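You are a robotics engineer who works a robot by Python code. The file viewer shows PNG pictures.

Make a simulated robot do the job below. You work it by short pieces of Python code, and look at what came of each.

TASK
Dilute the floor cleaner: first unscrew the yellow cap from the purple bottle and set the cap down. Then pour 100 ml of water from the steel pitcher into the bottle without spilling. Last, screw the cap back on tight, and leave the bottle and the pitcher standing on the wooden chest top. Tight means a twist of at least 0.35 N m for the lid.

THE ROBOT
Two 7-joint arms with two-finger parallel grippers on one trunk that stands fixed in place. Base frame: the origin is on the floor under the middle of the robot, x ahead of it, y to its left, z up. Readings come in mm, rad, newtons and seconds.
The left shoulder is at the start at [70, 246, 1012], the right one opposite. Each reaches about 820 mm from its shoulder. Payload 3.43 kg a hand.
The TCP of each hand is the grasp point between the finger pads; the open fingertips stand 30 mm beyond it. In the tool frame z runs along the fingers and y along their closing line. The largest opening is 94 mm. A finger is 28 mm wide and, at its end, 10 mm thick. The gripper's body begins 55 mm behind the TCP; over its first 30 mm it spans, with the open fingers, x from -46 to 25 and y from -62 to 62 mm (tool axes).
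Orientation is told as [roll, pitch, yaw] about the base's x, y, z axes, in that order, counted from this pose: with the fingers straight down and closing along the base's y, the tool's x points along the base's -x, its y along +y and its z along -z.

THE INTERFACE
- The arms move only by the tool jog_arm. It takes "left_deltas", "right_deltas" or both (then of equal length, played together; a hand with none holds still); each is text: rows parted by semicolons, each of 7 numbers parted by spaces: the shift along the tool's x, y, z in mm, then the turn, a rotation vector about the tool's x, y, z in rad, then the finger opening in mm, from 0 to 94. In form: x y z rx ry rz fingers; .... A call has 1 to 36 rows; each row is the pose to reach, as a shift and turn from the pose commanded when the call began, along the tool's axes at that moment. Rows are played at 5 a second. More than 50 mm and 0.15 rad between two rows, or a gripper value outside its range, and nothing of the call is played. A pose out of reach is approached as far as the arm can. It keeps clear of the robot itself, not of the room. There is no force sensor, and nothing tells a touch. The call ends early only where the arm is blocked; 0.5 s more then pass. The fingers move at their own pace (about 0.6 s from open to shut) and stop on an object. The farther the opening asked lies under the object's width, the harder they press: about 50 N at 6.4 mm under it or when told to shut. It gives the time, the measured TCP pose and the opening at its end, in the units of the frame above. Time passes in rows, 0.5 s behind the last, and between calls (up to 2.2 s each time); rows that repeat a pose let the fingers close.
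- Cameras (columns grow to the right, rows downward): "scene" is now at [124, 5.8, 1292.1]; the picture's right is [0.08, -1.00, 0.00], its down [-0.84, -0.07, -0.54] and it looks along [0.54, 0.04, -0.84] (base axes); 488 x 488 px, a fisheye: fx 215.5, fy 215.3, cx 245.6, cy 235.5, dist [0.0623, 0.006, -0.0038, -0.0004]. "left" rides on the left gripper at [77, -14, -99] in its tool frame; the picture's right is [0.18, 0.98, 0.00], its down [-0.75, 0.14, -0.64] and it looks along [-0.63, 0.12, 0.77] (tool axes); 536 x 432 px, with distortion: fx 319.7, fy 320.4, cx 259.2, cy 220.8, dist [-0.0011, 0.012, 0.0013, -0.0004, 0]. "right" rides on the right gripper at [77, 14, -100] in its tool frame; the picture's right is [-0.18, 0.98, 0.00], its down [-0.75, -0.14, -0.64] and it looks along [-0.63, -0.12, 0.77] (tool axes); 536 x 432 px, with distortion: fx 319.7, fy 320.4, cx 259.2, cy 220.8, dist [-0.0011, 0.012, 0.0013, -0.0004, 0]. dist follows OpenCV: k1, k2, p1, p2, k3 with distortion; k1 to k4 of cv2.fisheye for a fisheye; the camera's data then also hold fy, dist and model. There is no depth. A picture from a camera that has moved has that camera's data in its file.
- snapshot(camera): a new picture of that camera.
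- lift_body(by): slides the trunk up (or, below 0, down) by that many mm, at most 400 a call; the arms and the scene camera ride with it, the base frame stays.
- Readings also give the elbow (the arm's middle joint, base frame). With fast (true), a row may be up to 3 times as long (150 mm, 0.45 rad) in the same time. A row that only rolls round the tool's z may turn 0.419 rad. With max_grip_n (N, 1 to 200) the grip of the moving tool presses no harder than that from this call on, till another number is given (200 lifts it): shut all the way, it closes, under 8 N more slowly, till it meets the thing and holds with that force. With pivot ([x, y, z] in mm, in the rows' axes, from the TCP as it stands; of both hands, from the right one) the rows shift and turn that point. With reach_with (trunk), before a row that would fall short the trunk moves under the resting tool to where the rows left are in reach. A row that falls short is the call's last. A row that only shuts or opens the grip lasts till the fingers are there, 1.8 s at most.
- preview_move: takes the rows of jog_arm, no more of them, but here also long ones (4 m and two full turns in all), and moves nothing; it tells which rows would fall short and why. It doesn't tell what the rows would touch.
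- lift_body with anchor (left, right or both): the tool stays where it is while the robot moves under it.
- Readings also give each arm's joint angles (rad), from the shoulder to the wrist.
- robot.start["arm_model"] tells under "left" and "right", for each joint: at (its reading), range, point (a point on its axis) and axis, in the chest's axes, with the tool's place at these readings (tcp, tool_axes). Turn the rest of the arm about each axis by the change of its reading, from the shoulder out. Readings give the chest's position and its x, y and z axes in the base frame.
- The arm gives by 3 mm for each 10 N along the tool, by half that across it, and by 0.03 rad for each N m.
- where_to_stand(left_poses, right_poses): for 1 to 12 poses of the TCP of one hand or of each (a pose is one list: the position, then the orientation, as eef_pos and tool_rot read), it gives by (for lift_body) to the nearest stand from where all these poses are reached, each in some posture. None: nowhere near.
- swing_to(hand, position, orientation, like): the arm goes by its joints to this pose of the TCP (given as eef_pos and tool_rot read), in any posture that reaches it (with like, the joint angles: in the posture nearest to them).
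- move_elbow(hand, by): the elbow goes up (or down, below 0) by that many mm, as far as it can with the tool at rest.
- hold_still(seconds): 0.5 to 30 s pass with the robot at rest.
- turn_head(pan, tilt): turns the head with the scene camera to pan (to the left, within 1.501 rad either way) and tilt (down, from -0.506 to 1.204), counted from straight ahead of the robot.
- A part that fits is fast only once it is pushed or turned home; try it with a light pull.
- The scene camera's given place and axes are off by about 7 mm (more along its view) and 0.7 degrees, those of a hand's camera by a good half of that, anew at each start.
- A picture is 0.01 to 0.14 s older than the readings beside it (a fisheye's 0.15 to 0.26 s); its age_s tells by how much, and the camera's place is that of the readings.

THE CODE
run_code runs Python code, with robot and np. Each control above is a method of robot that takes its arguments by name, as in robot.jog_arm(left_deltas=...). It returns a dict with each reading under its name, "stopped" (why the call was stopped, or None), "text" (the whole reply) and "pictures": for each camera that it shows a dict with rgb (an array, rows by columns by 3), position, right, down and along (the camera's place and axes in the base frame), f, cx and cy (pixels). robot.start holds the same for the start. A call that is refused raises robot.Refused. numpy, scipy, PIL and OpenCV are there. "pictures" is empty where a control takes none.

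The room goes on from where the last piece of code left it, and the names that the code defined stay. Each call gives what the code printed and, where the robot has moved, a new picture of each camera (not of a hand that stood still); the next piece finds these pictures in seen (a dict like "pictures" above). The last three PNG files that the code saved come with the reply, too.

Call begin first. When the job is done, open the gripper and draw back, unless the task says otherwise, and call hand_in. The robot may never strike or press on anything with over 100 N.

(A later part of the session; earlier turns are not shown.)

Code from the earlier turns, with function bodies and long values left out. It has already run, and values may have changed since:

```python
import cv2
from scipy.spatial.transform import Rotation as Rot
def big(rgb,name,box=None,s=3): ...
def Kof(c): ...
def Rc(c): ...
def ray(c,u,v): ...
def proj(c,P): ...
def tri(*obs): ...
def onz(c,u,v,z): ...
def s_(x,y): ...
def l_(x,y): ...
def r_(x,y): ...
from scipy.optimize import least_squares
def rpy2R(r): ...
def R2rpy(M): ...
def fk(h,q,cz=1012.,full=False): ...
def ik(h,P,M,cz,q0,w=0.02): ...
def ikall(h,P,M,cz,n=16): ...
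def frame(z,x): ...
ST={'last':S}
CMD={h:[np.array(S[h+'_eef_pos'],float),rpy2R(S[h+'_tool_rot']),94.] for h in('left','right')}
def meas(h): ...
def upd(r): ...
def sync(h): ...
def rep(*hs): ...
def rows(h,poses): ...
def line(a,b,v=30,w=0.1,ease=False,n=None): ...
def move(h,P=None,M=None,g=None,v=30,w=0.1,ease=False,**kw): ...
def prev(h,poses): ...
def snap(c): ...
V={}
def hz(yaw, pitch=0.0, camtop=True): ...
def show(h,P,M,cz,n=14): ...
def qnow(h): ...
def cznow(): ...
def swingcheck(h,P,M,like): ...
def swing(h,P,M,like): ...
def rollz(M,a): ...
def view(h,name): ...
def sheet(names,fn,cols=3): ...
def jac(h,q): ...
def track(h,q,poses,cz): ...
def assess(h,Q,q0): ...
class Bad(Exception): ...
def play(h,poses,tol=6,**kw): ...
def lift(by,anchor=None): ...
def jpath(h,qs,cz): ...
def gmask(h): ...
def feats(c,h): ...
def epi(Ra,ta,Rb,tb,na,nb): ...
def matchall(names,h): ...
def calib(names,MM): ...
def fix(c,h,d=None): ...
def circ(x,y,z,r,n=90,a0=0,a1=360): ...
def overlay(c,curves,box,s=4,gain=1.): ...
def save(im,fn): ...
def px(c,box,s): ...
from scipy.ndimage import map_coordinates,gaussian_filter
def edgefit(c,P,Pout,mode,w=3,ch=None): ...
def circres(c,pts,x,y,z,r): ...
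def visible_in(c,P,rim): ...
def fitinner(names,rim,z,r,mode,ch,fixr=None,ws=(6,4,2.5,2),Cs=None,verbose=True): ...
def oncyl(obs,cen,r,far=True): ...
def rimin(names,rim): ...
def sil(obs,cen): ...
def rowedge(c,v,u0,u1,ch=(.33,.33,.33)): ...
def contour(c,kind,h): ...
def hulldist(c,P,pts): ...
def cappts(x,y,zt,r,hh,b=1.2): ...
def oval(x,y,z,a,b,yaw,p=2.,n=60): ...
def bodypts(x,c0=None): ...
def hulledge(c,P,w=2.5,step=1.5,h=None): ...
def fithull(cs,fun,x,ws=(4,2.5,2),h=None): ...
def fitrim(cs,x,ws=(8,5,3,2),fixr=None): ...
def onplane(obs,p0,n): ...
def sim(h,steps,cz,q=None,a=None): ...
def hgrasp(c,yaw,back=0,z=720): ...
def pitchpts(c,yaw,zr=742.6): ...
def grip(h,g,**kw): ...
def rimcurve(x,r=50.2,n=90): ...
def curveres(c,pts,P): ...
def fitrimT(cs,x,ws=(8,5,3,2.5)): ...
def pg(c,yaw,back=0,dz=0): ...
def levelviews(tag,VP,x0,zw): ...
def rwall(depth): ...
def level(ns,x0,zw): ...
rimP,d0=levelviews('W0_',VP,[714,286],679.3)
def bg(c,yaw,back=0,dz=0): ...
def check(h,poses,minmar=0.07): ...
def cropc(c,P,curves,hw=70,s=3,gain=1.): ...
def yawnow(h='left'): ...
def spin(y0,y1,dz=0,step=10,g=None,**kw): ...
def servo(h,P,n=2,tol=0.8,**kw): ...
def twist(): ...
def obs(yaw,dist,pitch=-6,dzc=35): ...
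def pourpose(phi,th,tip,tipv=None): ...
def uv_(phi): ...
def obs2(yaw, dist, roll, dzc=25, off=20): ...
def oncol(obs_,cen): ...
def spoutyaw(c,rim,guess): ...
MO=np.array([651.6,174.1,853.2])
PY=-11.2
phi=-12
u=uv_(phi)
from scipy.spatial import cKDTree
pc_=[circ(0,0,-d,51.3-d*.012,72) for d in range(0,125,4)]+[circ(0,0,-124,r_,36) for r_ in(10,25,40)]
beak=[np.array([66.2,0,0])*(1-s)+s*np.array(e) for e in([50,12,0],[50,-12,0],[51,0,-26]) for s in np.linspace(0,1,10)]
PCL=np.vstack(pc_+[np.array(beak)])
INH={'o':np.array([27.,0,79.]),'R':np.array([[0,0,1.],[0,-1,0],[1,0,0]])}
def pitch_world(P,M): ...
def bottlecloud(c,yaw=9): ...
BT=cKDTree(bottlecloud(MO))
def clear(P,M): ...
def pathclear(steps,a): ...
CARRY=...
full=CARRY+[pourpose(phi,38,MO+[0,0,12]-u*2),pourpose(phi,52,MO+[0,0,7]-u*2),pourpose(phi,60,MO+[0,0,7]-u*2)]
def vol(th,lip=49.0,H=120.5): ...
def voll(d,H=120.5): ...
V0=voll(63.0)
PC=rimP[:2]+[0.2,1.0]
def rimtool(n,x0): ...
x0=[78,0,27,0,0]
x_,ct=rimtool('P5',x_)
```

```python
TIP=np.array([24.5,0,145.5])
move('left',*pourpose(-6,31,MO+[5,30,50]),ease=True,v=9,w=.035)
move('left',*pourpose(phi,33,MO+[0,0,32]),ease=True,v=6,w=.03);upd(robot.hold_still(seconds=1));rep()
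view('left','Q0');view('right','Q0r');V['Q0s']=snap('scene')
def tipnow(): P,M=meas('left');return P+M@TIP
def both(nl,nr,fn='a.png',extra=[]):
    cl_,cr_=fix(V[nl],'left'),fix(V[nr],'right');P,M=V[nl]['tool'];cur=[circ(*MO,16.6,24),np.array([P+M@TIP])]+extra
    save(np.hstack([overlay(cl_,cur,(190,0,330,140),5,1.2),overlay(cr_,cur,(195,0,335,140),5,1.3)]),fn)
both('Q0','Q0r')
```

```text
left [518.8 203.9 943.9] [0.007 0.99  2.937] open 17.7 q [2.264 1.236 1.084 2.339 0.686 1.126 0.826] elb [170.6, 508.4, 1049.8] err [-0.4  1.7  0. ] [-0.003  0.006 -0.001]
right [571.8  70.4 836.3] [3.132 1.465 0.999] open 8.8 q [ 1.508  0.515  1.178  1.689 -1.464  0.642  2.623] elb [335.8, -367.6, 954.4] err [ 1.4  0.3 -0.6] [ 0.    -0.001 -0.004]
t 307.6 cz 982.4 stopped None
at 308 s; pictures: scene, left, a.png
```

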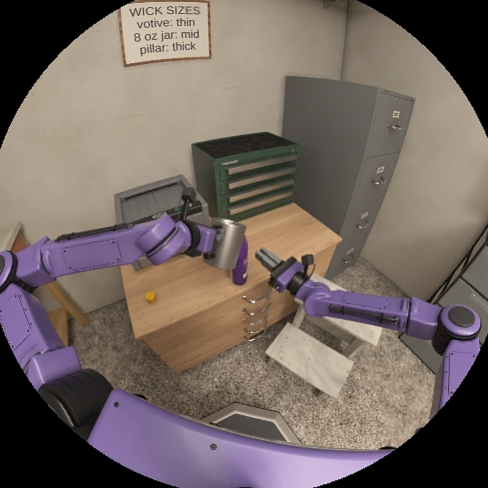

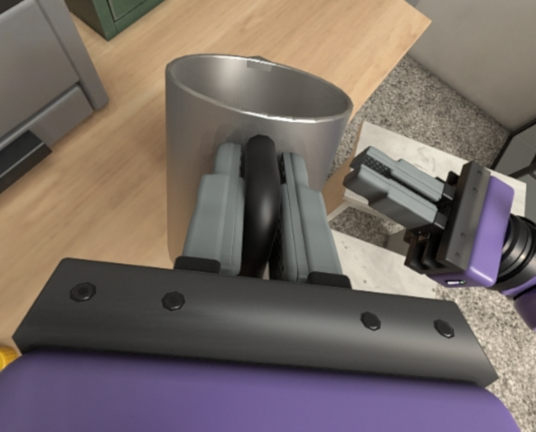

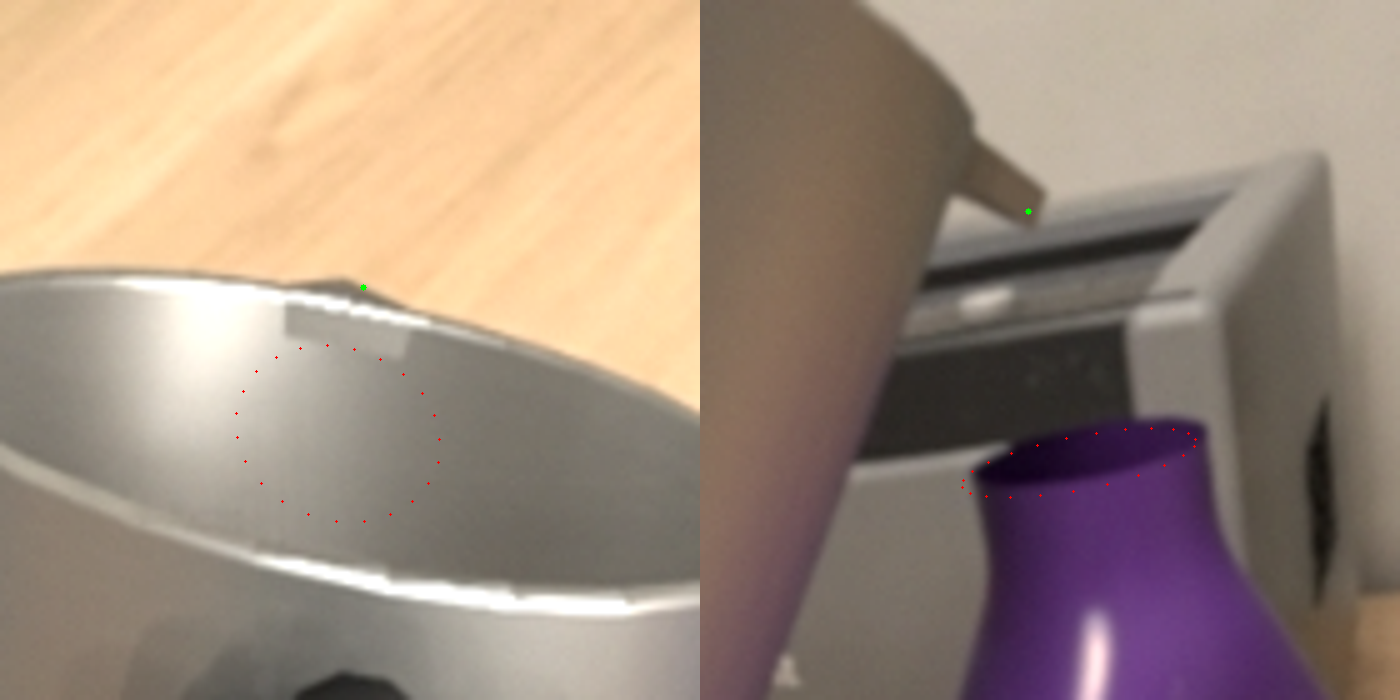

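```python
def alignR(c):
    # shift the right camera so that the mouth lands where it is seen
    d=np.array([0,0.])
    sh=lambda d:{**c,'cx':c['cx']+d[0],'cy':c['cy']+d[1]}
    P=circ(*MO,16.6,120)
    best=None
    im=c['rgb'].astype(float);pm=gaussian_filter(im[...,2]-im[...,1],0.5)
    for w in(4,2,1.5):
        cc=sh(d);a=proj(cc,P);cen=a.mean(0);t=np.gradient(a,axis=0);n=np.c_[t[:,1],-t[:,0]];n/=np.linalg.norm(n,axis=1)[:,None];n*=np.sign(((a-cen)*n).sum(1))[:,None]
        up=n[:,1]<0.45;s=np.arange(-w,w+.01,.1);U=a[:,None]+s[None,:,None]*n[:,None]
        gr=-np.gradient(map_coordinates(pm,[U[...,1],U[...,0]],order=3),axis=1);k=gr.argmax(1);ok=up&(k>1)&(k<len(s)-2)
        d=d+least_squares(lambda e:n[ok]@e-s[k][ok],[0,0],loss='cauchy',f_scale=.4).x
    return sh(d),d
cr_,dR=alignR(fix(V['Q0r'],'right'));print(dR)
cl_=fix(V['Q0'],'left');a=px(cl_,(190,0),5);b=px(cr_,(195,0),5)
X,e=tri(a(345,279),b(346,191));P,M=V['Q0']['tool'];print(X,e,X-MO,(X-P)@M)
TIP=(X-P)@M
def pitchhull(x,P,M):
    # x: tip-fixed pitcher with in-hand pitch x[0], yaw x[1], roll x[2] (deg)
    Rm=M@INH['R']@Rot.from_euler('yzx',x[:3],degrees=True).as_matrix();o=P+M@TIP-Rm@[66.2,0,-0.3]
    return o,Rm
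def ph(x,P,M):
    o,Rm=pitchhull(x,P,M);return np.vstack([circ(0,0,0.5,50.9,90),circ(0,0,-1,51.35,90),circ(0,0,-120,49.8,90)])@Rm.T+o
x=np.array([1.5,1.,0])
for w in(4,2.5,2):
    E=[hulledge(cl_,ph(x,P,M),w),hulledge(cr_,ph(x,P,M),w)]
    E[0]=E[0][(E[0][:,1]<250)&((E[0][:,1]<150)|(E[0][:,0]<180))];E[1]=E[1][E[1][:,1]<145]
    rr=least_squares(lambda x:np.r_[hulldist(cl_,ph(x,P,M),E[0]),hulldist(cr_,ph(x,P,M),E[1])],x,loss='cauchy',f_scale=.5,diff_step=1e-3);x=rr.x
print(x,np.median(np.abs(rr.fun)));XH=x;o,Rm=pitchhull(x,P,M);print('tilt',np.degrees(np.arccos(Rm[2,2])),'side lean',np.degrees(np.arcsin(Rm[2,1])))
INH['o']=(o-P)@M;INH0=INH['R'].copy();INH['R']=M.T@Rm;print(INH)
save(np.hstack([overlay(cl_,[np.vstack([circ(0,0,0,50.2,60)])@Rm.T+o,np.array([X])],(140,0,380,240),3),overlay(cr_,[np.vstack([circ(0,0,-d_,51.3-d_*.0125,60) for d_ in(0,30,60,90,120)])@Rm.T+o,np.array([X]),circ(*MO,16.6,24)],(100,0,340,240),3)]),'a.png')
```

```text
[ 2.213 -1.809]
[652.8 177.6 884.9] [0.7, 0.7] [ 1.2  3.5 31.7] [ 25.597  -2.499 146.517]
[0.826 1.195 0.324] 0.2218123354713697
tilt 34.10195672824176 side lean 0.7062059580302851
{'o': array([26.844, -1.111, 80.343]), 'R': array([[-0.014,  0.006,  1.   ],
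       [-0.021, -1.   ,  0.005],
       [ 1.   , -0.021,  0.014]])}
at 308 s; pictures: a.png
```

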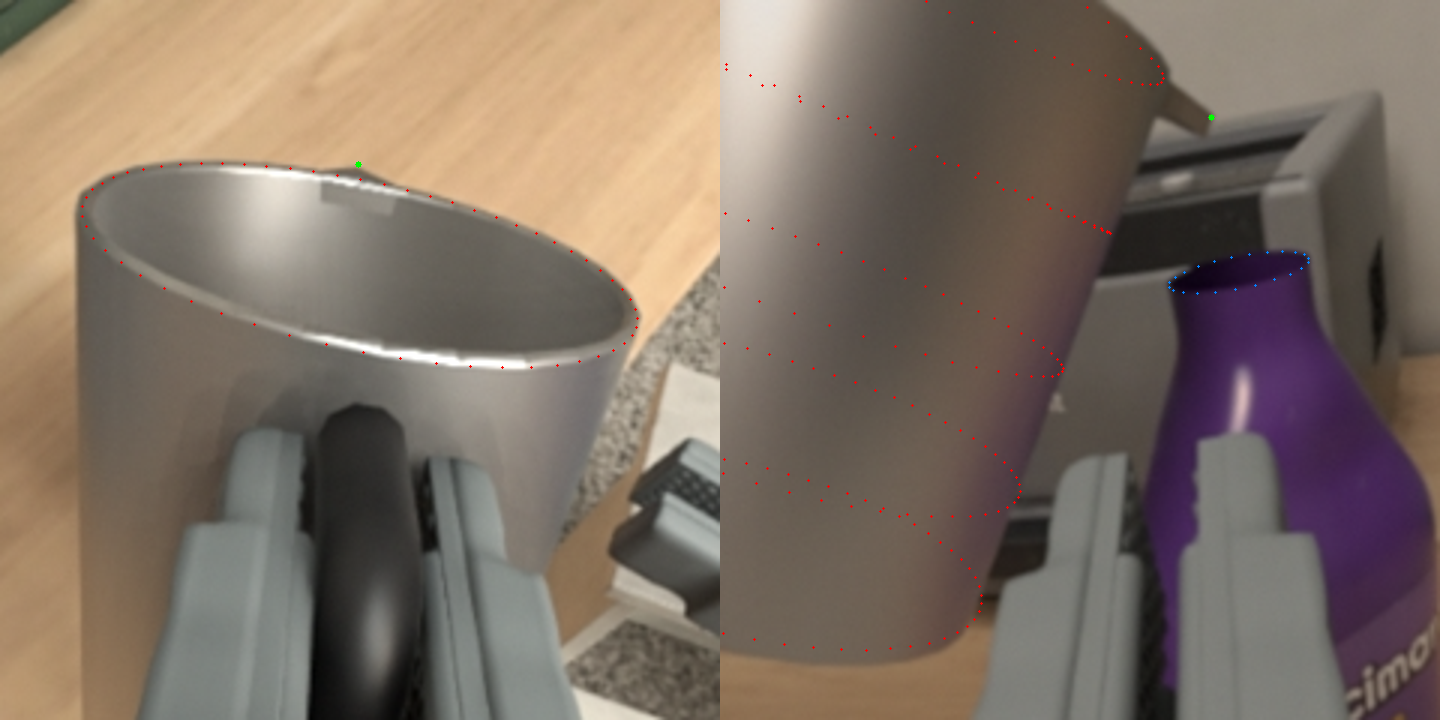

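```python
beak=[np.array([66.2,0,z_])*(1-s)+s*np.array([50,y_,z_]) for z_ in(0,-5.5) for y_ in(-12,12) for s in np.linspace(0,1,10)]
PCL=np.vstack(pc_+[np.array(beak)])
PHI=-11.;u=uv_(PHI);lat=np.array([-u[1],u[0],0]);ADJ=np.zeros(3);ORI=np.eye(3)
def ppose(th,along=1.,gap=10.,side=0.):
    Rm=Rot.from_euler('yz',[th,PHI],degrees=True).as_matrix();M=Rm@INH['R'].T
    return MO+u*along+lat*side+[0,0,gap]-M@TIP+ADJ,M
def pstate():
    P,M=meas('left');o,Rm=pitch_world(P,M);t=P+M@TIP-MO
    return np.degrees(np.arccos(Rm[2,2])),np.array([t@u,t@lat,t[2]]),np.degrees(np.arcsin(Rm[2,1]))
def pshow():
    th,t,sl=pstate();print('t %.1f tilt %.2f tip along/side/up %s lean %.2f'%(ST['last']['time'],th,t.round(1),sl))
pathclear([ppose(38,1,16),ppose(40,1,11),ppose(60,1,9)],CMD['left'])
move('left',*ppose(38,1,17),ease=True,v=4,w=.02);pshow()
move('left',*ppose(40,1,11),ease=True,v=2,w=.01);upd(robot.hold_still(seconds=1));pshow()
def look(tag,fn='a.png'):
    view('left',tag);view('right',tag+'r');cl_=fix(V[tag],'left');cr_,d=alignR(fix(V[tag+'r'],'right'));P,M=V[tag]['tool']
    cur=[circ(*MO,16.6,16),np.array([P+M@TIP])]
    im=np.hstack([overlay(cl_,cur,(200,10,320,120),6,1.2),overlay(cr_,cur,(210,15,330,125),6,1.3)]);save(im,fn);print('dR',d);return im
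look('Q1');rep('left')
```

```text
[523. 200. 937.] bottle/printer/right hand/top [ 11. 225.  32. 162.]
[525. 199. 937.] bottle/printer/right hand/top [  9. 224.  32. 160.]
[557. 193. 975.] bottle/printer/right hand/top [  8. 225.  32. 161.]
t 309.0 tilt 38.16 tip along/side/up [ 1.2  0.7 17.7] lean -0.06
t 311.8 tilt 40.17 tip along/side/up [ 1.1  1.2 12.5] lean -0.26
dR [ 2.181 -1.889]
left [526.  201.3 938.8] [0.035 0.884 2.958] open 17.7 q [2.267 1.18  1.093 2.267 0.833 1.147 0.75 ] elb [179.6, 503.3, 1060.8] err [0.7 2.2 1.9] [-0.004  0.004 -0.006]
t 311.8 cz 982.4 stopped None
at 312 s; pictures: scene, left, a.png
```

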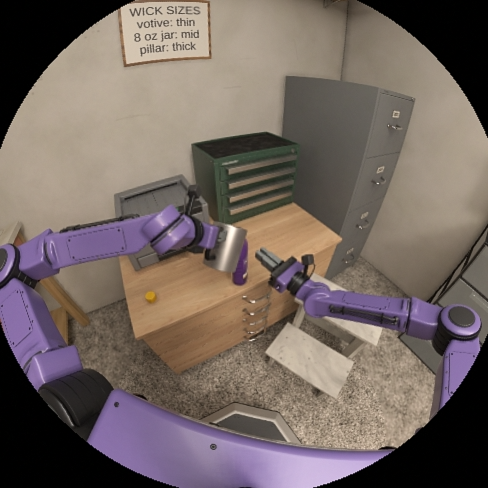

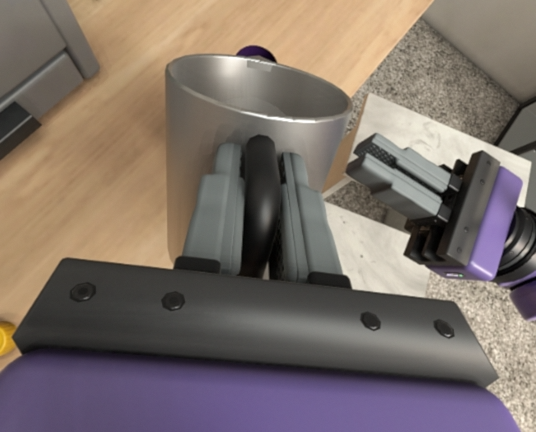

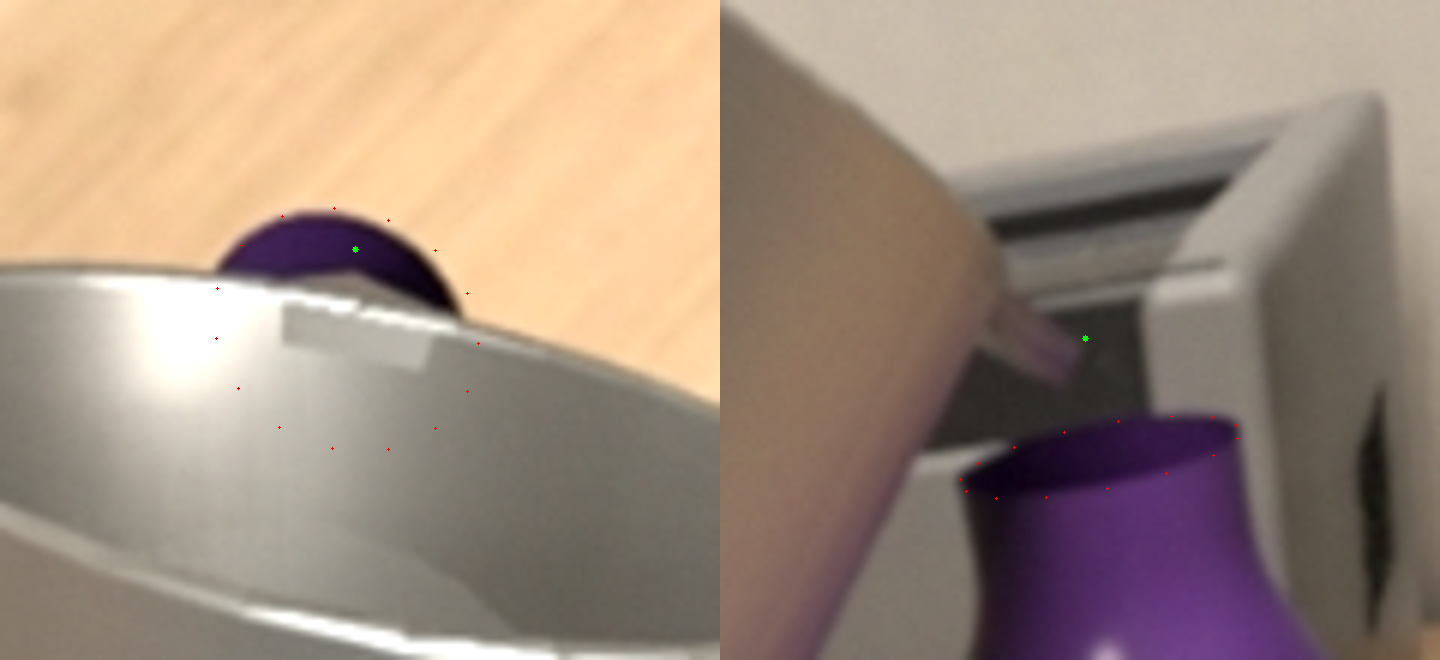

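```python
def view(h,name):
    r=robot.snapshot(camera=h)
    if h+'_eef_pos' in r: upd({k:v for k,v in r.items() if k!='pictures'})
    c=r['pictures'][h];c['tool']=meas(h);V[name]=c;return c
ADJ=np.array([0,-0.7,-1.0]);ims=[]
for i,th in enumerate((42.5,44,45)):
    move('left',*ppose(th,1,10),v=2,w=.005);upd(robot.hold_still(seconds=0.6));im=look('Q2%d'%i);pshow();ims.append(im)
save(np.vstack(ims)[::1],'a.png')
```

```text
dR [ 7.804 -3.473]
t 315.1 tilt 42.52 tip along/side/up [ 2.1 -1.2  9.7] lean -0.30
dR [ 8.918 -3.739]
t 317.2 tilt 44.29 tip along/side/up [0.6 0.2 8.5] lean -0.44
dR [ 6.917 -2.866]
t 319.3 tilt 45.21 tip along/side/up [ 0.8 -0.1  9.6] lean -0.01
at 319 s; pictures: scene, left, a.png
```

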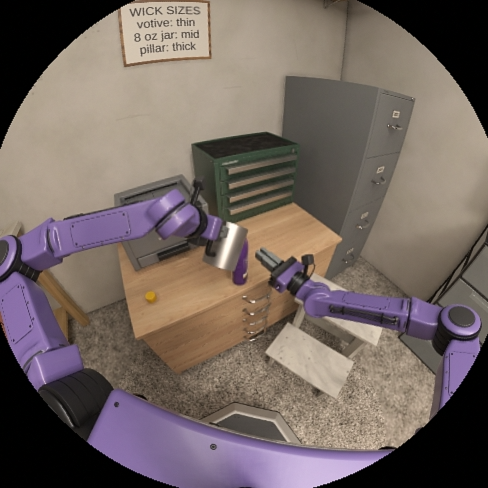

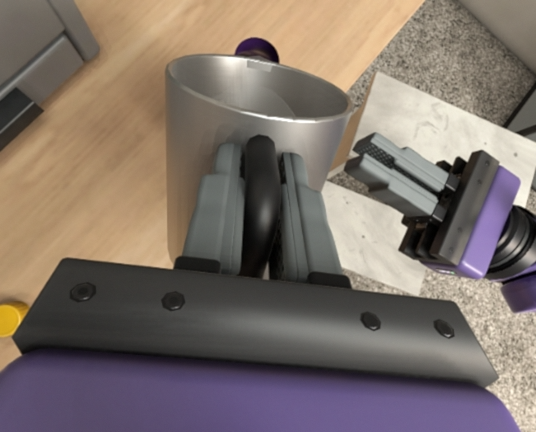

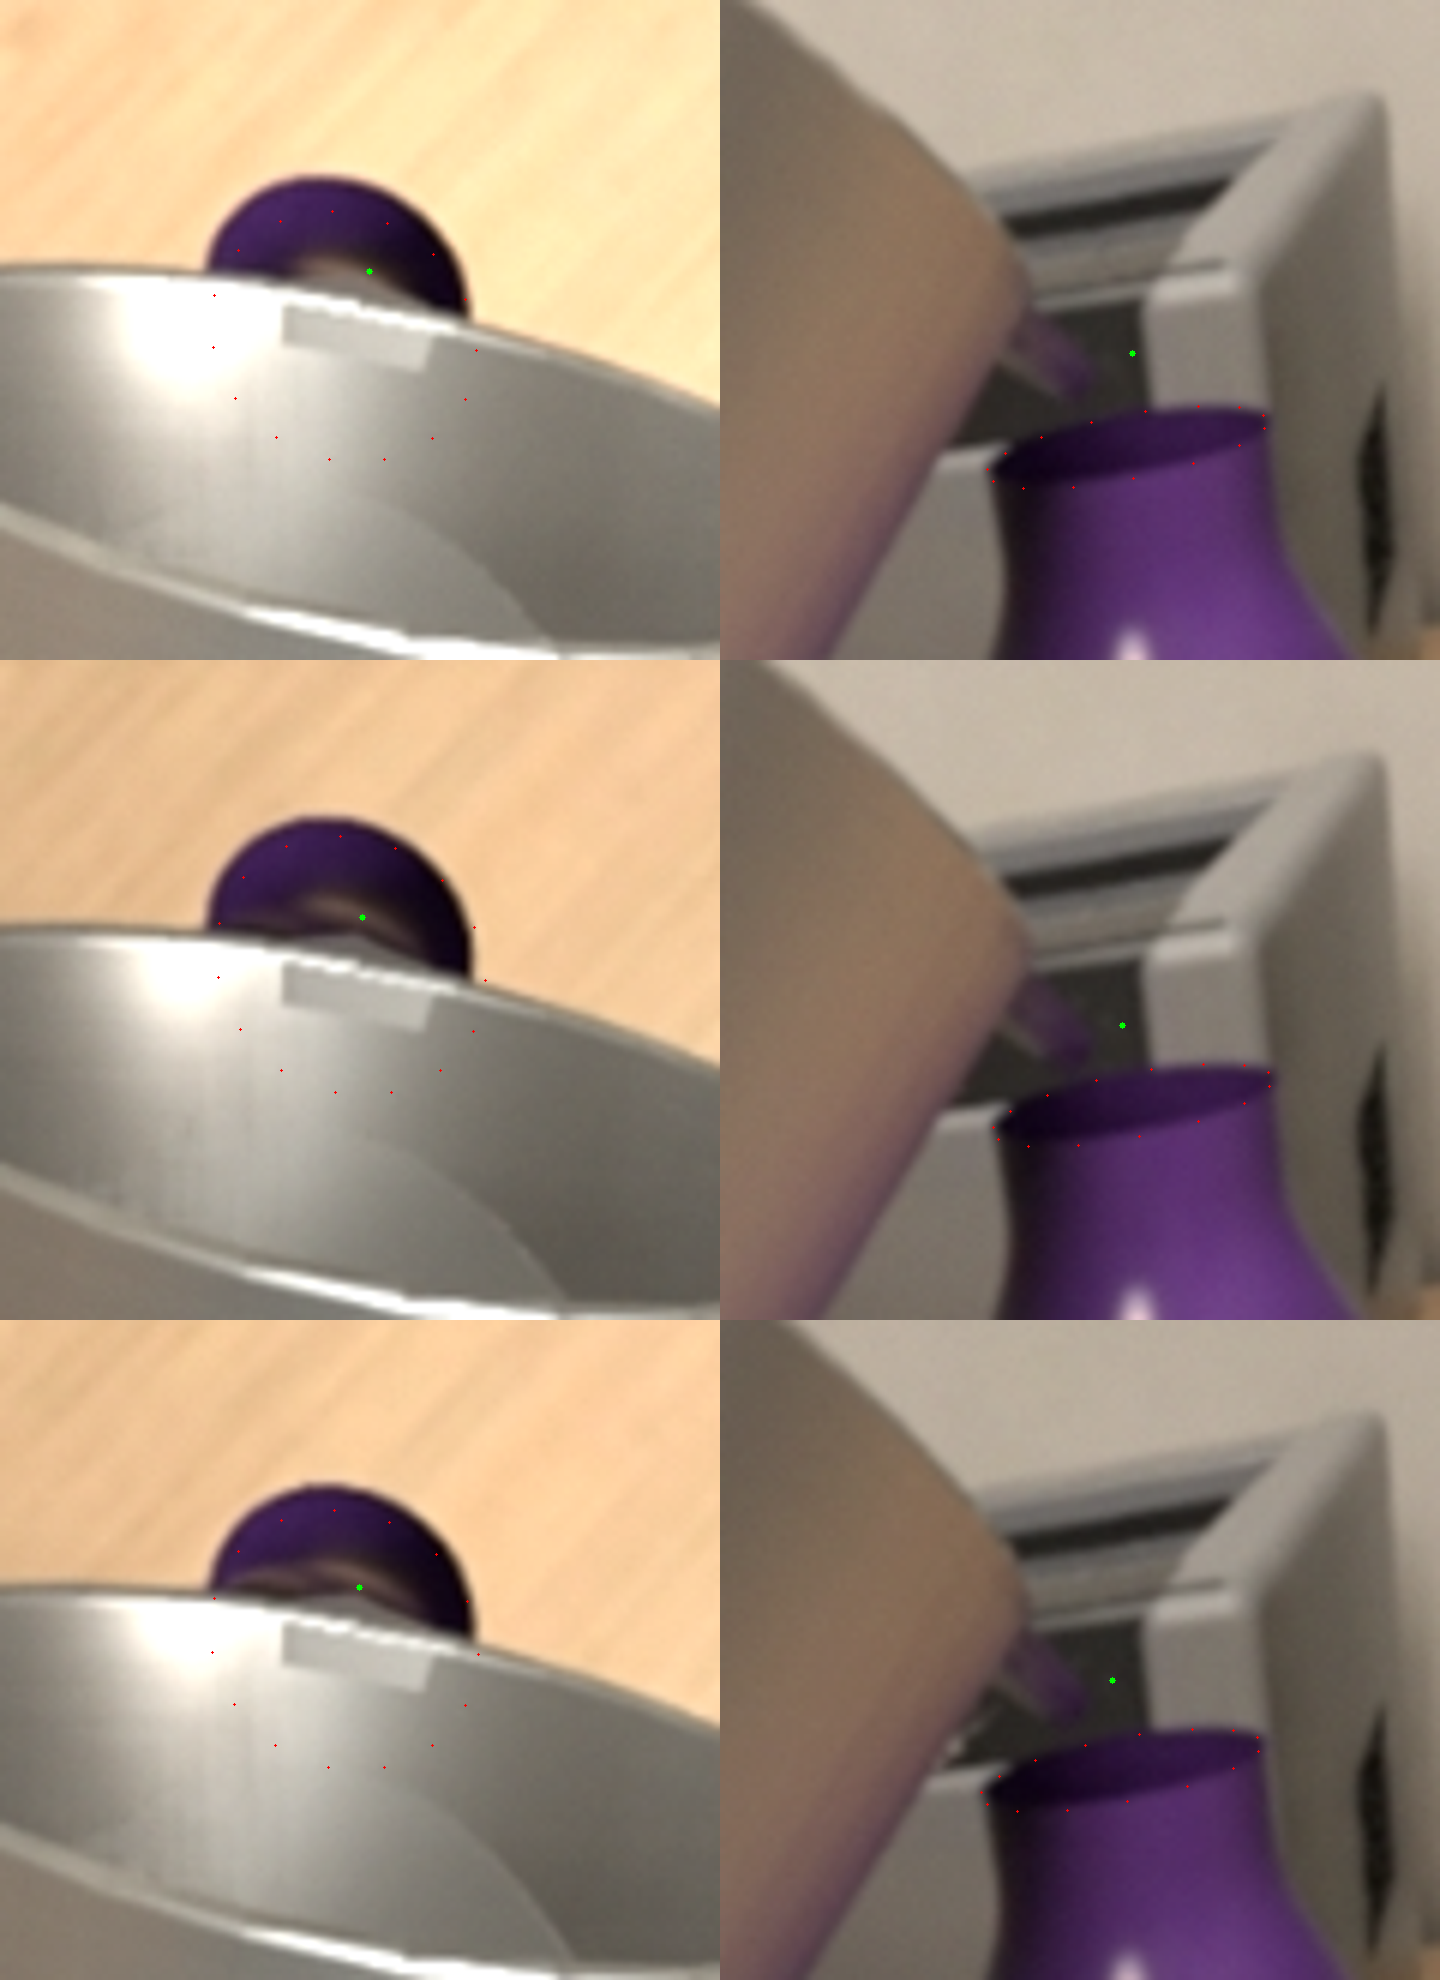

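```python
view('right','Q23r')
move('left',*ppose(40,0,14),v=3,w=.03);pshow()
upd(robot.hold_still(seconds=0.5));im=look('Q24');pshow()
save(np.hstack([overlay(V[n],[],(170,50,300,260),3,1.5) for n in('Q21r','Q22r','Q23r','Q24r')]),'b.png')
V['Q24s']=snap('scene');big(np.hstack([V['Q0s']['rgb'][200:330,170:280],V['Q24s']['rgb'][200:330,170:280]]),'c.png',None,6)
```

```text
t 320.5 tilt 40.57 tip along/side/up [-0.9 -2.1 12.2] lean -0.31
dR [ 3.169 -1.685]
t 321.1 tilt 40.28 tip along/side/up [ 0.5 -1.2 12.6] lean -0.16
at 322 s; pictures: scene, left, a.png, b.png, c.png
```

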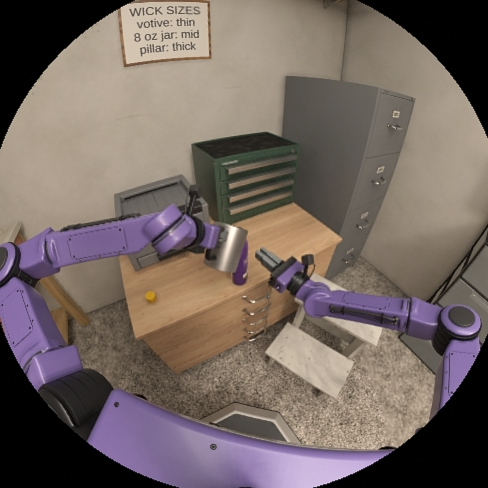

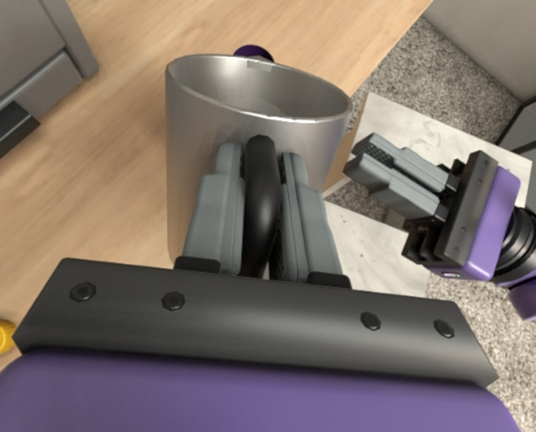

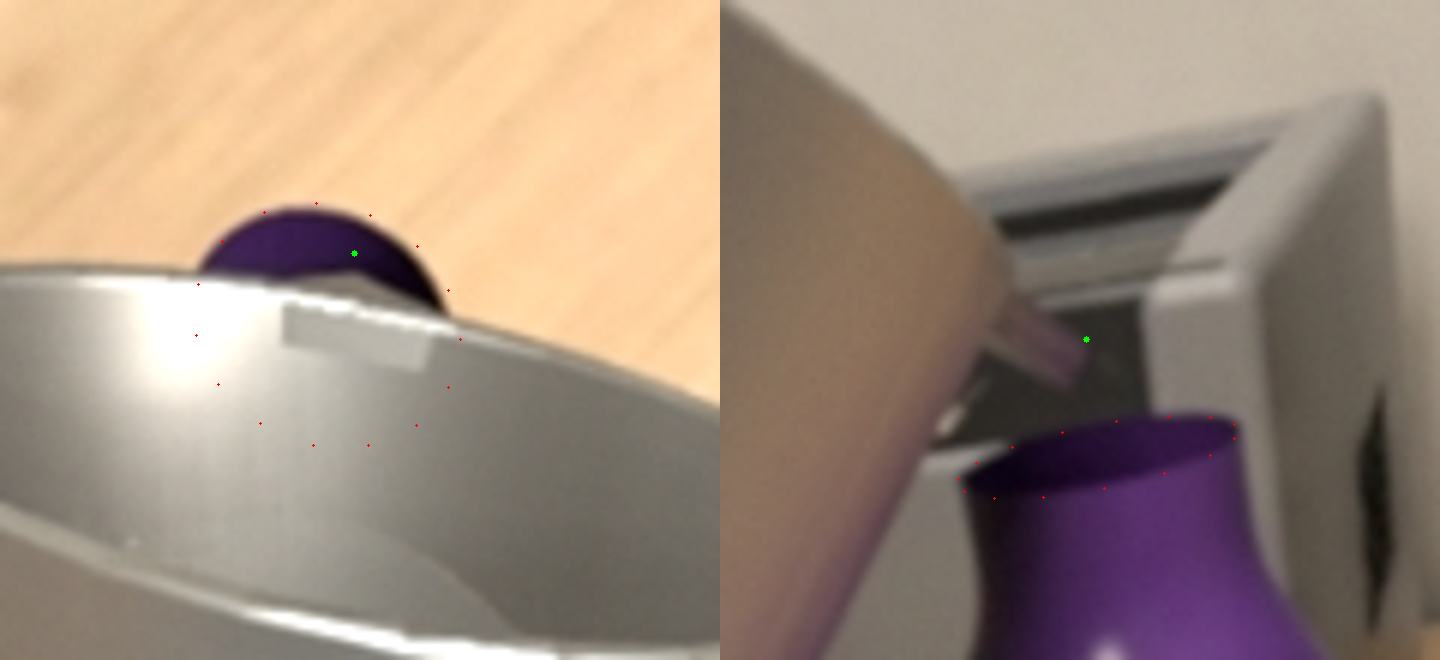

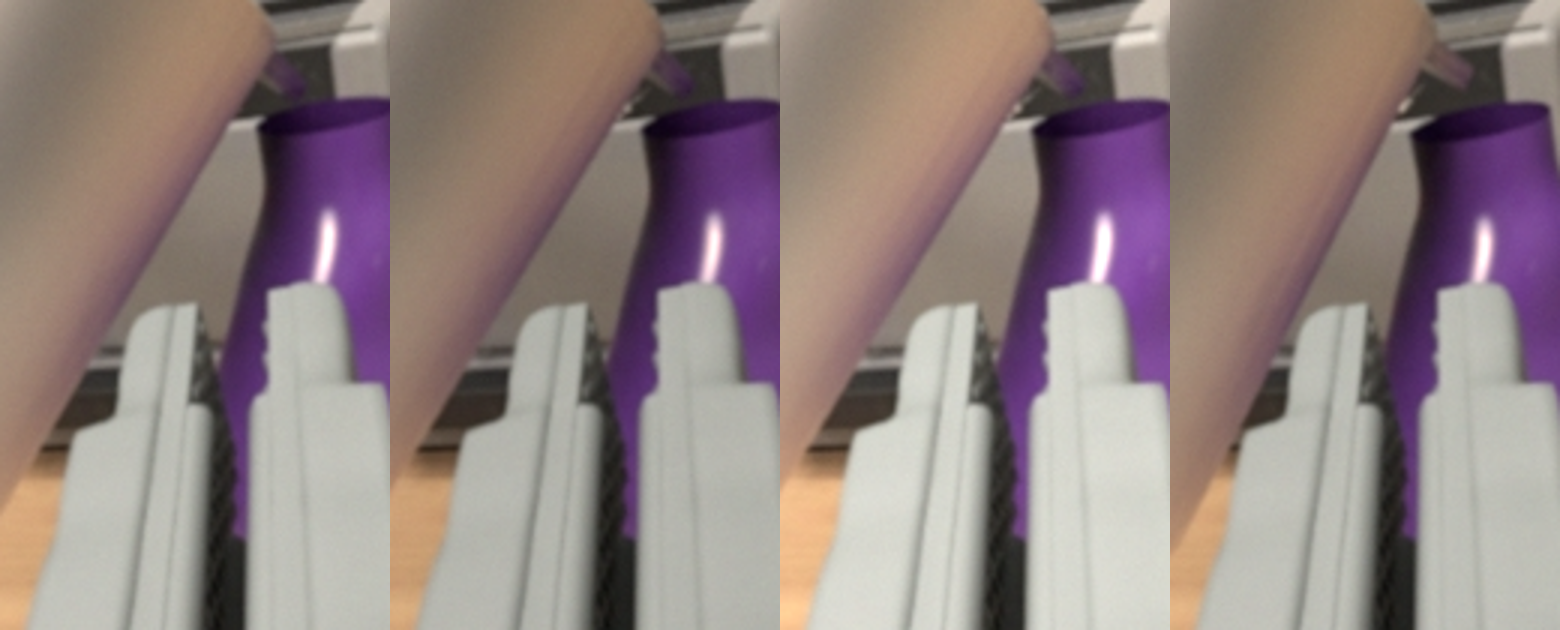

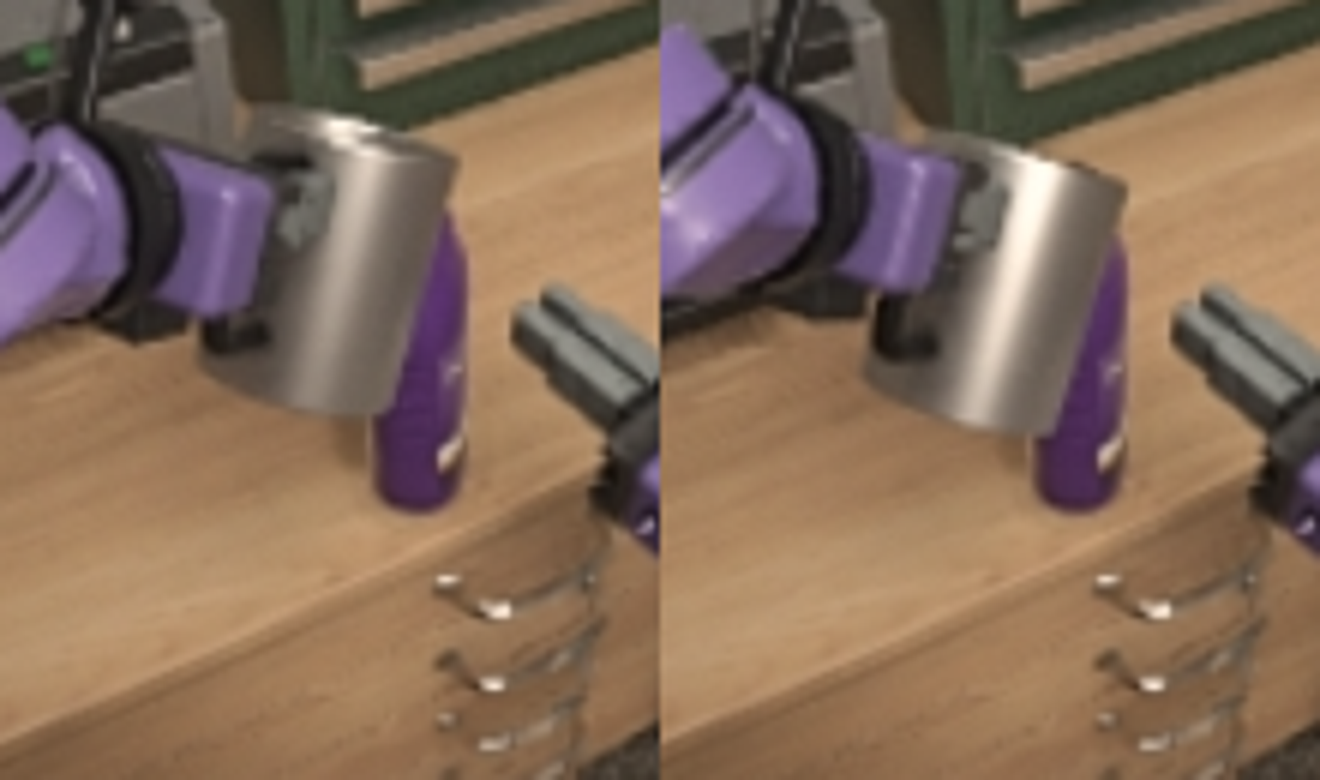

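```python
def stretch(c,box,s=8,lo=None,hi=None):
    a=c['rgb'][box[1]:box[3],box[0]:box[2]].astype(float);g=a.mean(2);g=g-gaussian_filter(g,5);g=np.clip(128+g*14,0,255).astype(np.uint8)
    return cv2.cvtColor(cv2.resize(g,None,fx=s,fy=s,interpolation=cv2.INTER_CUBIC),cv2.COLOR_GRAY2RGB)
def tongue(n,d0,draw=False):
    # d = depth of the water plane under the rim, measured on the pitcher's axis
    P,M=V[n]['tool'];c=fix(V[n],'left');o,Rm=pitch_world(P,M)
    # pin the model to the picture: the pitcher is rigid in the hand
    c={**c,'position':P+M@CAMT[0],'right':M@CAMT[1][:,0],'down':M@CAMT[1][:,1],'along':M@CAMT[1][:,2]}
    def curve(d,a0=-42,a1=42,k=85):
        t=np.radians(np.linspace(a0,a1,k));z=0*t-20
        for _ in range(3):
            r_=48.95+z*1.25/63.2;x,y=r_*np.cos(t),r_*np.sin(t);z=-d-(Rm[2,0]*x+Rm[2,1]*y)/Rm[2,2]
        return np.c_[x,y,z]@Rm.T+o
    g=gaussian_filter(c['rgb'].astype(float).mean(2),0.6);ds=np.arange(d0-6,d0+6,.1);pr=[]
    for d in ds:
        a=proj(c,curve(d,-32,-8,25));pr.append(map_coordinates(g,[a[:,1],a[:,0]],order=3).mean())
    gr=np.gradient(pr);d=ds[np.abs(gr-np.median(gr)).argmax()]
    return d,np.degrees(np.arccos(Rm[2,2])),c,curve(d,k=25)
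c=fix(V['Q0'],'left');P,M=V['Q0']['tool'];CAMT=((c['position']-P)@M,M.T@Rc(c))
ims=[]
for n in('Q1','Q20','Q21','Q22','Q24'):
    d,th,c,cv=tongue(n,63);print(n,round(th,2),'depth',round(d,2));ims.append(overlay(c,[cv],(205,55,305,125),3,1.2))
save(np.hstack(ims),'a.png')
save(np.hstack([overlay(V[n],[],(235,50,290,110),7,1.8) for n in('Q21r','Q22r','Q23r','Q24r')]),'b.png')
```

```text
Q1 40.17 depth 67.8
Q20 42.52 depth 65.4
Q21 44.29 depth 65.7
Q22 45.21 depth 65.4
Q24 40.28 depth 68.2
at 322 s; pictures: a.png, b.png
```

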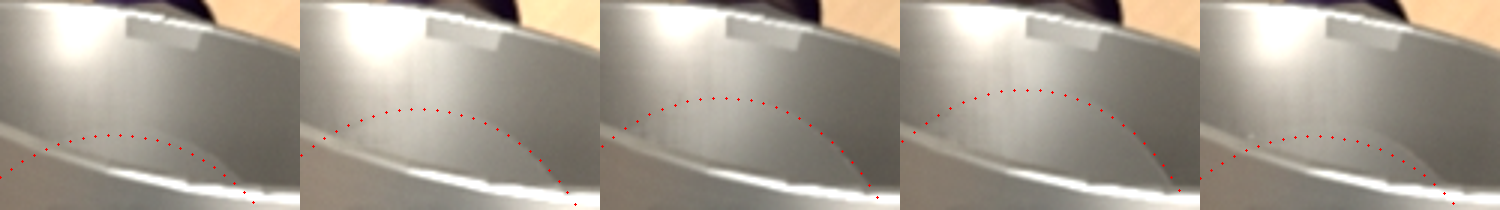

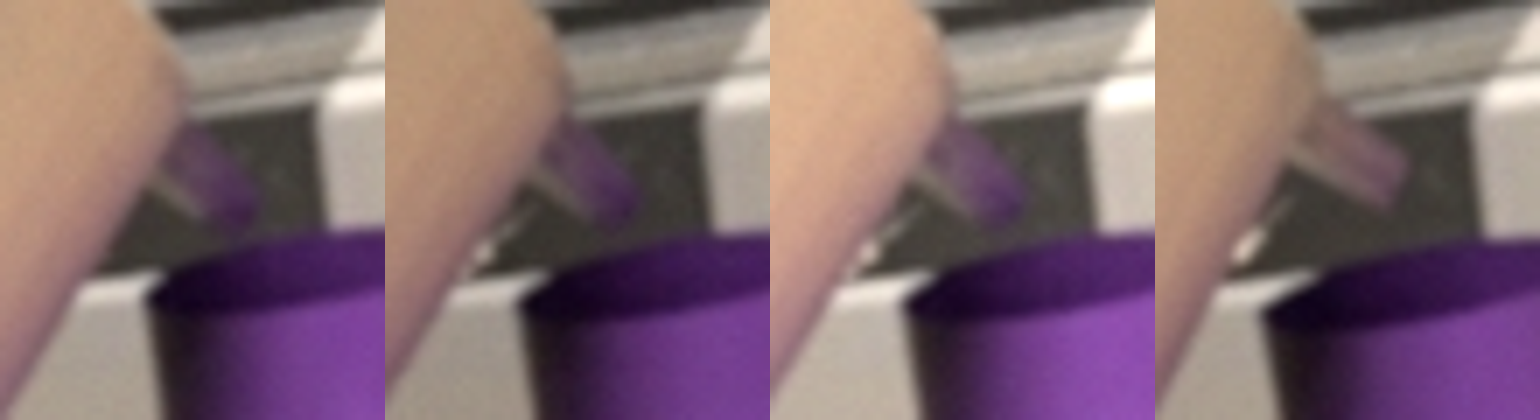

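```python
ADJ=np.array([0,0.0,0.0])
move('left',*ppose(41,-3,24),ease=True,v=3,w=.01)
move('left',*ppose(42.5,-4,23),v=2,w=.006);upd(robot.hold_still(seconds=1.5));pshow()
def mouthL(c):
    # mouth centre from its far arc in the left picture (height and radius known)
    x=MO[:2].copy();im=c['rgb'].astype(float);g=gaussian_filter(im[...,0],0.5)
    for w in(5,3,2):
        P=circ(*x,MO[2],16.6,41,PHI-50,PHI+50);a=proj(c,P);t=np.gradient(a,axis=0);n=np.c_[t[:,1],-t[:,0]];n/=np.linalg.norm(n,axis=1)[:,None];n*=-np.sign(n[20,1])
        s=np.arange(-w,w+.01,.1);U=a[:,None]+s[None,:,None]*n[:,None];k=np.gradient(map_coordinates(g,[U[...,1],U[...,0]],order=3),axis=1).argmax(1);E=U[np.arange(len(a)),k]
        x=least_squares(lambda x:circres(c,E,*x,MO[2],16.6),x,loss='cauchy',f_scale=.4).x
    return x
look('Q3');d,th,c,cv=tongue('Q3',64);print('depth',d,th)
big(V['Q3r']['rgb'],'b.png',(100,0,400,280),3)
```

```text
t 326.4 tilt 42.75 tip along/side/up [-2.6  1.3 23.7] lean -0.19
dR [ 3.634 -1.843]
depth 65.10000000000011 42.74535202593014
at 326 s; pictures: scene, left, a.png, b.png
```

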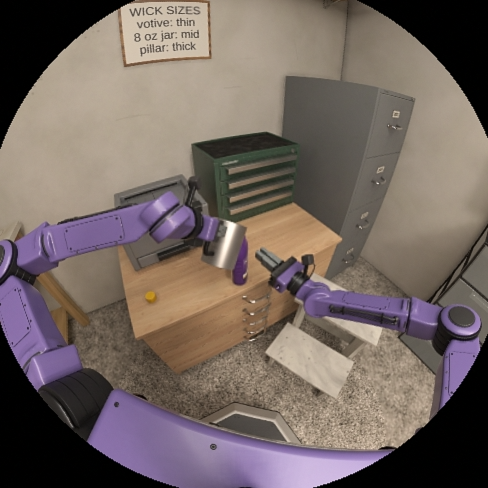

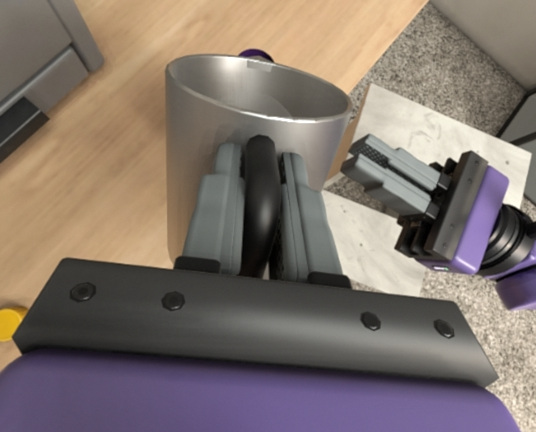

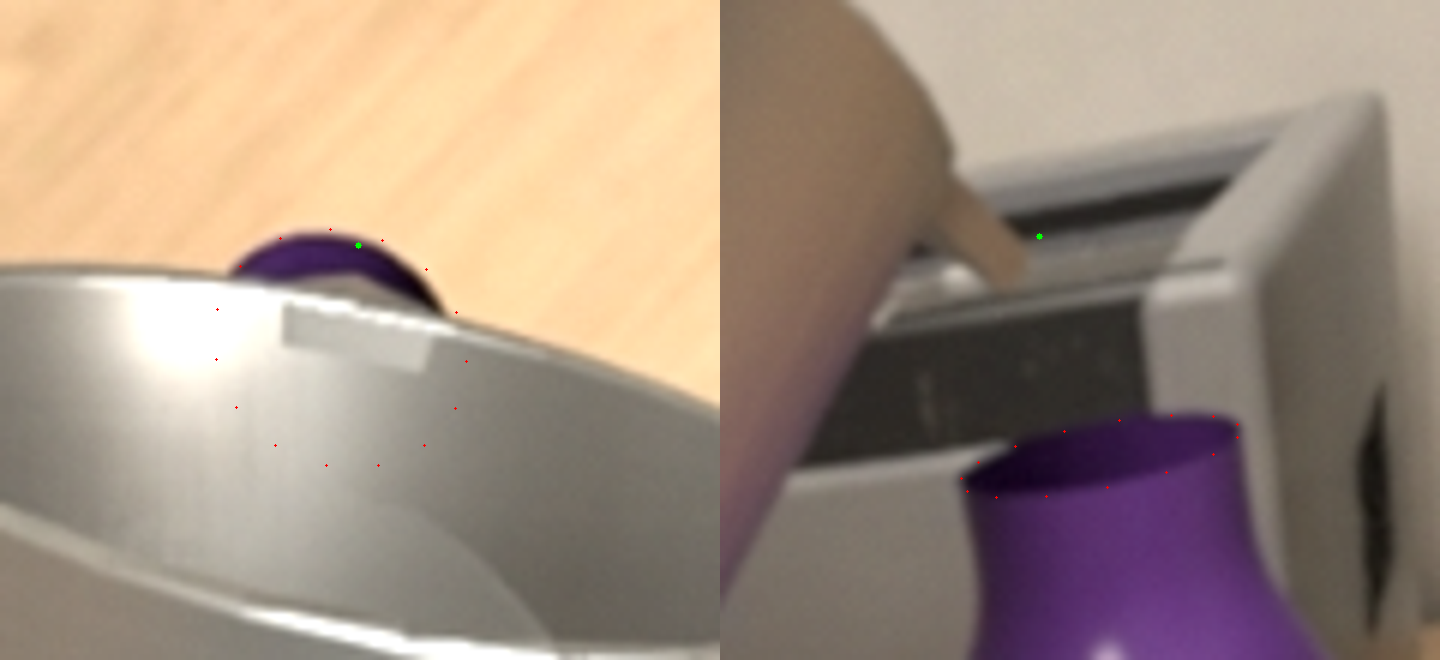

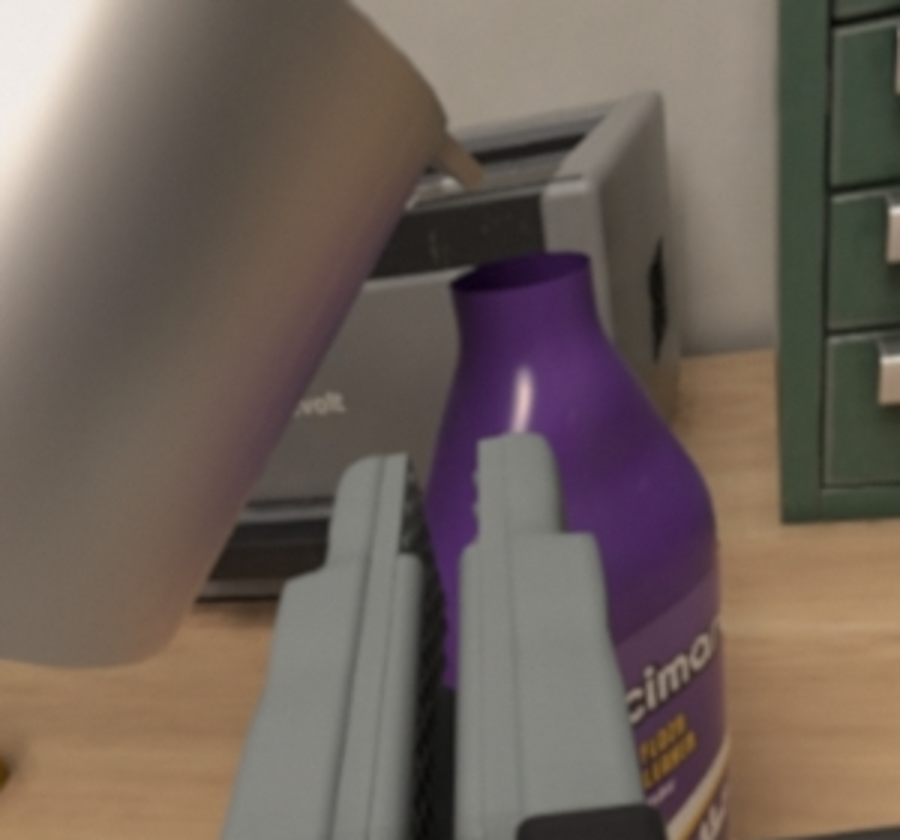

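```python
ps=[];rs=[]
for n,c in V.items():
    if 'tool' in c and abs(c['fy']-320.4)<.1:
        P,M=c['tool'];t=(c['position']-P)@M
        if t[1]<0: cf=fix(c,'left');ps.append((cf['position']-P)@M);rs.append(M.T@Rc(cf))
CAMA=(np.mean(ps,0),Rot.from_matrix(rs).mean().as_matrix());print(CAMA[0],np.std(ps,0),CAMT[0])
# carry the in-hand model over from the one noisy reading to the mean mounting
T_R=CAMA[1]@CAMT[1].T;conv=lambda p:CAMA[0]+T_R@(p-CAMT[0])
TIP=conv(TIP);INH['o']=conv(INH['o']);INH['R']=T_R@INH['R'];CAMT=CAMA;print(TIP)
def tipimg(n,uvR):
    cl_=fix(V[n],'left');x=mouthL(cl_);cl_={**cl_,'position':cl_['position']+[*(MO[:2]-x),0]}
    cr_,d=alignR(fix(V[n+'r'],'right'));X,e=tri((cl_,258.8,55.1),px(cr_,(210,15),6)(*uvR));t=X-MO
    print(n,'mouth shift',(x-MO[:2]).round(1),'tip along/side/up',np.array([t@u,t@lat,t[2]]).round(1),e)
tipimg('Q1',(363,345));tipimg('Q24',(367,350));tipimg('Q3',(310,257));pshow()
```

```text
[  79.294  -13.764 -102.758] [0.849 0.732 0.764] [  80.515  -13.696 -102.035]
[ 24.537  -2.791 145.839]
Q1 mouth shift [-0.8  1.6] tip along/side/up [-0.3 -0.7 12. ] [0.2, 0.2]
Q24 mouth shift [-0.7  1.1] tip along/side/up [-0.2 -2.6 11.7] [0.2, 0.2]
Q3 mouth shift [-0.6  1.3] tip along/side/up [-4.3 -0.  22.1] [0.1, 0.1]
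t 326.4 tilt 42.71 tip along/side/up [-3.8  1.6 23.4] lean -0.15
at 326 s; pictures: none, as the robot has not moved
```

```python
ADJ=np.array([0,0,0.8])
def raw(poses):
    r=upd(robot.jog_arm(left_deltas=rows('left',poses)));CMD['left']=[np.array(poses[-1][0]),poses[-1][1],0.]
    if r['stopped'] or 'out of reach' in r['text']: print(r['text'])
    return r
def pr(ths,al=-4,gap=23): return [(*ppose(t,al,gap),0.) for t in ths]
check('left',pr([43.5,45,46.3,47,45,43,42.5]))
r1=raw(pr([43.6,45.4,47.0]));pshow();pics=r1['pictures'];print(pics.keys())
view('right','F0r');t0=ST['last']['time'];view('left','F0');view('right','F1r')
r2=raw(pr([45,43,42.5]));pshow()
upd(robot.hold_still(seconds=1.5));pshow();view('left','F2');view('right','F2r')
print([ (n,tongue(n,dd)[:2]) for n,dd in(('F0',66),('F2',67))])
save(np.hstack([overlay(V[n],[],(225,25,325,135),5,1.5) for n in('F0r','F1r','F2r')]),'a.png')
save(np.hstack([overlay(V[n],[],(200,20,320,130),6,1.2) for n in('F0','F2')]),'b.png')
```

```text
t 327.5 tilt 47.01 tip along/side/up [-3.3  0.5 24.7] lean -0.03
dict_keys([])
t 329.0 tilt 43.11 tip along/side/up [-4.6  0.3 22.2] lean -0.19
t 330.6 tilt 42.94 tip along/side/up [-4.4 -0.1 22.8] lean -0.11
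[('F0', (np.float64(65.50000000000009), np.float64(47.00650233726459))), ('F2', (np.float64(71.70000000000016), np.float64(42.93765055682846)))]
at 331 s; pictures: scene, a.png, b.png
```

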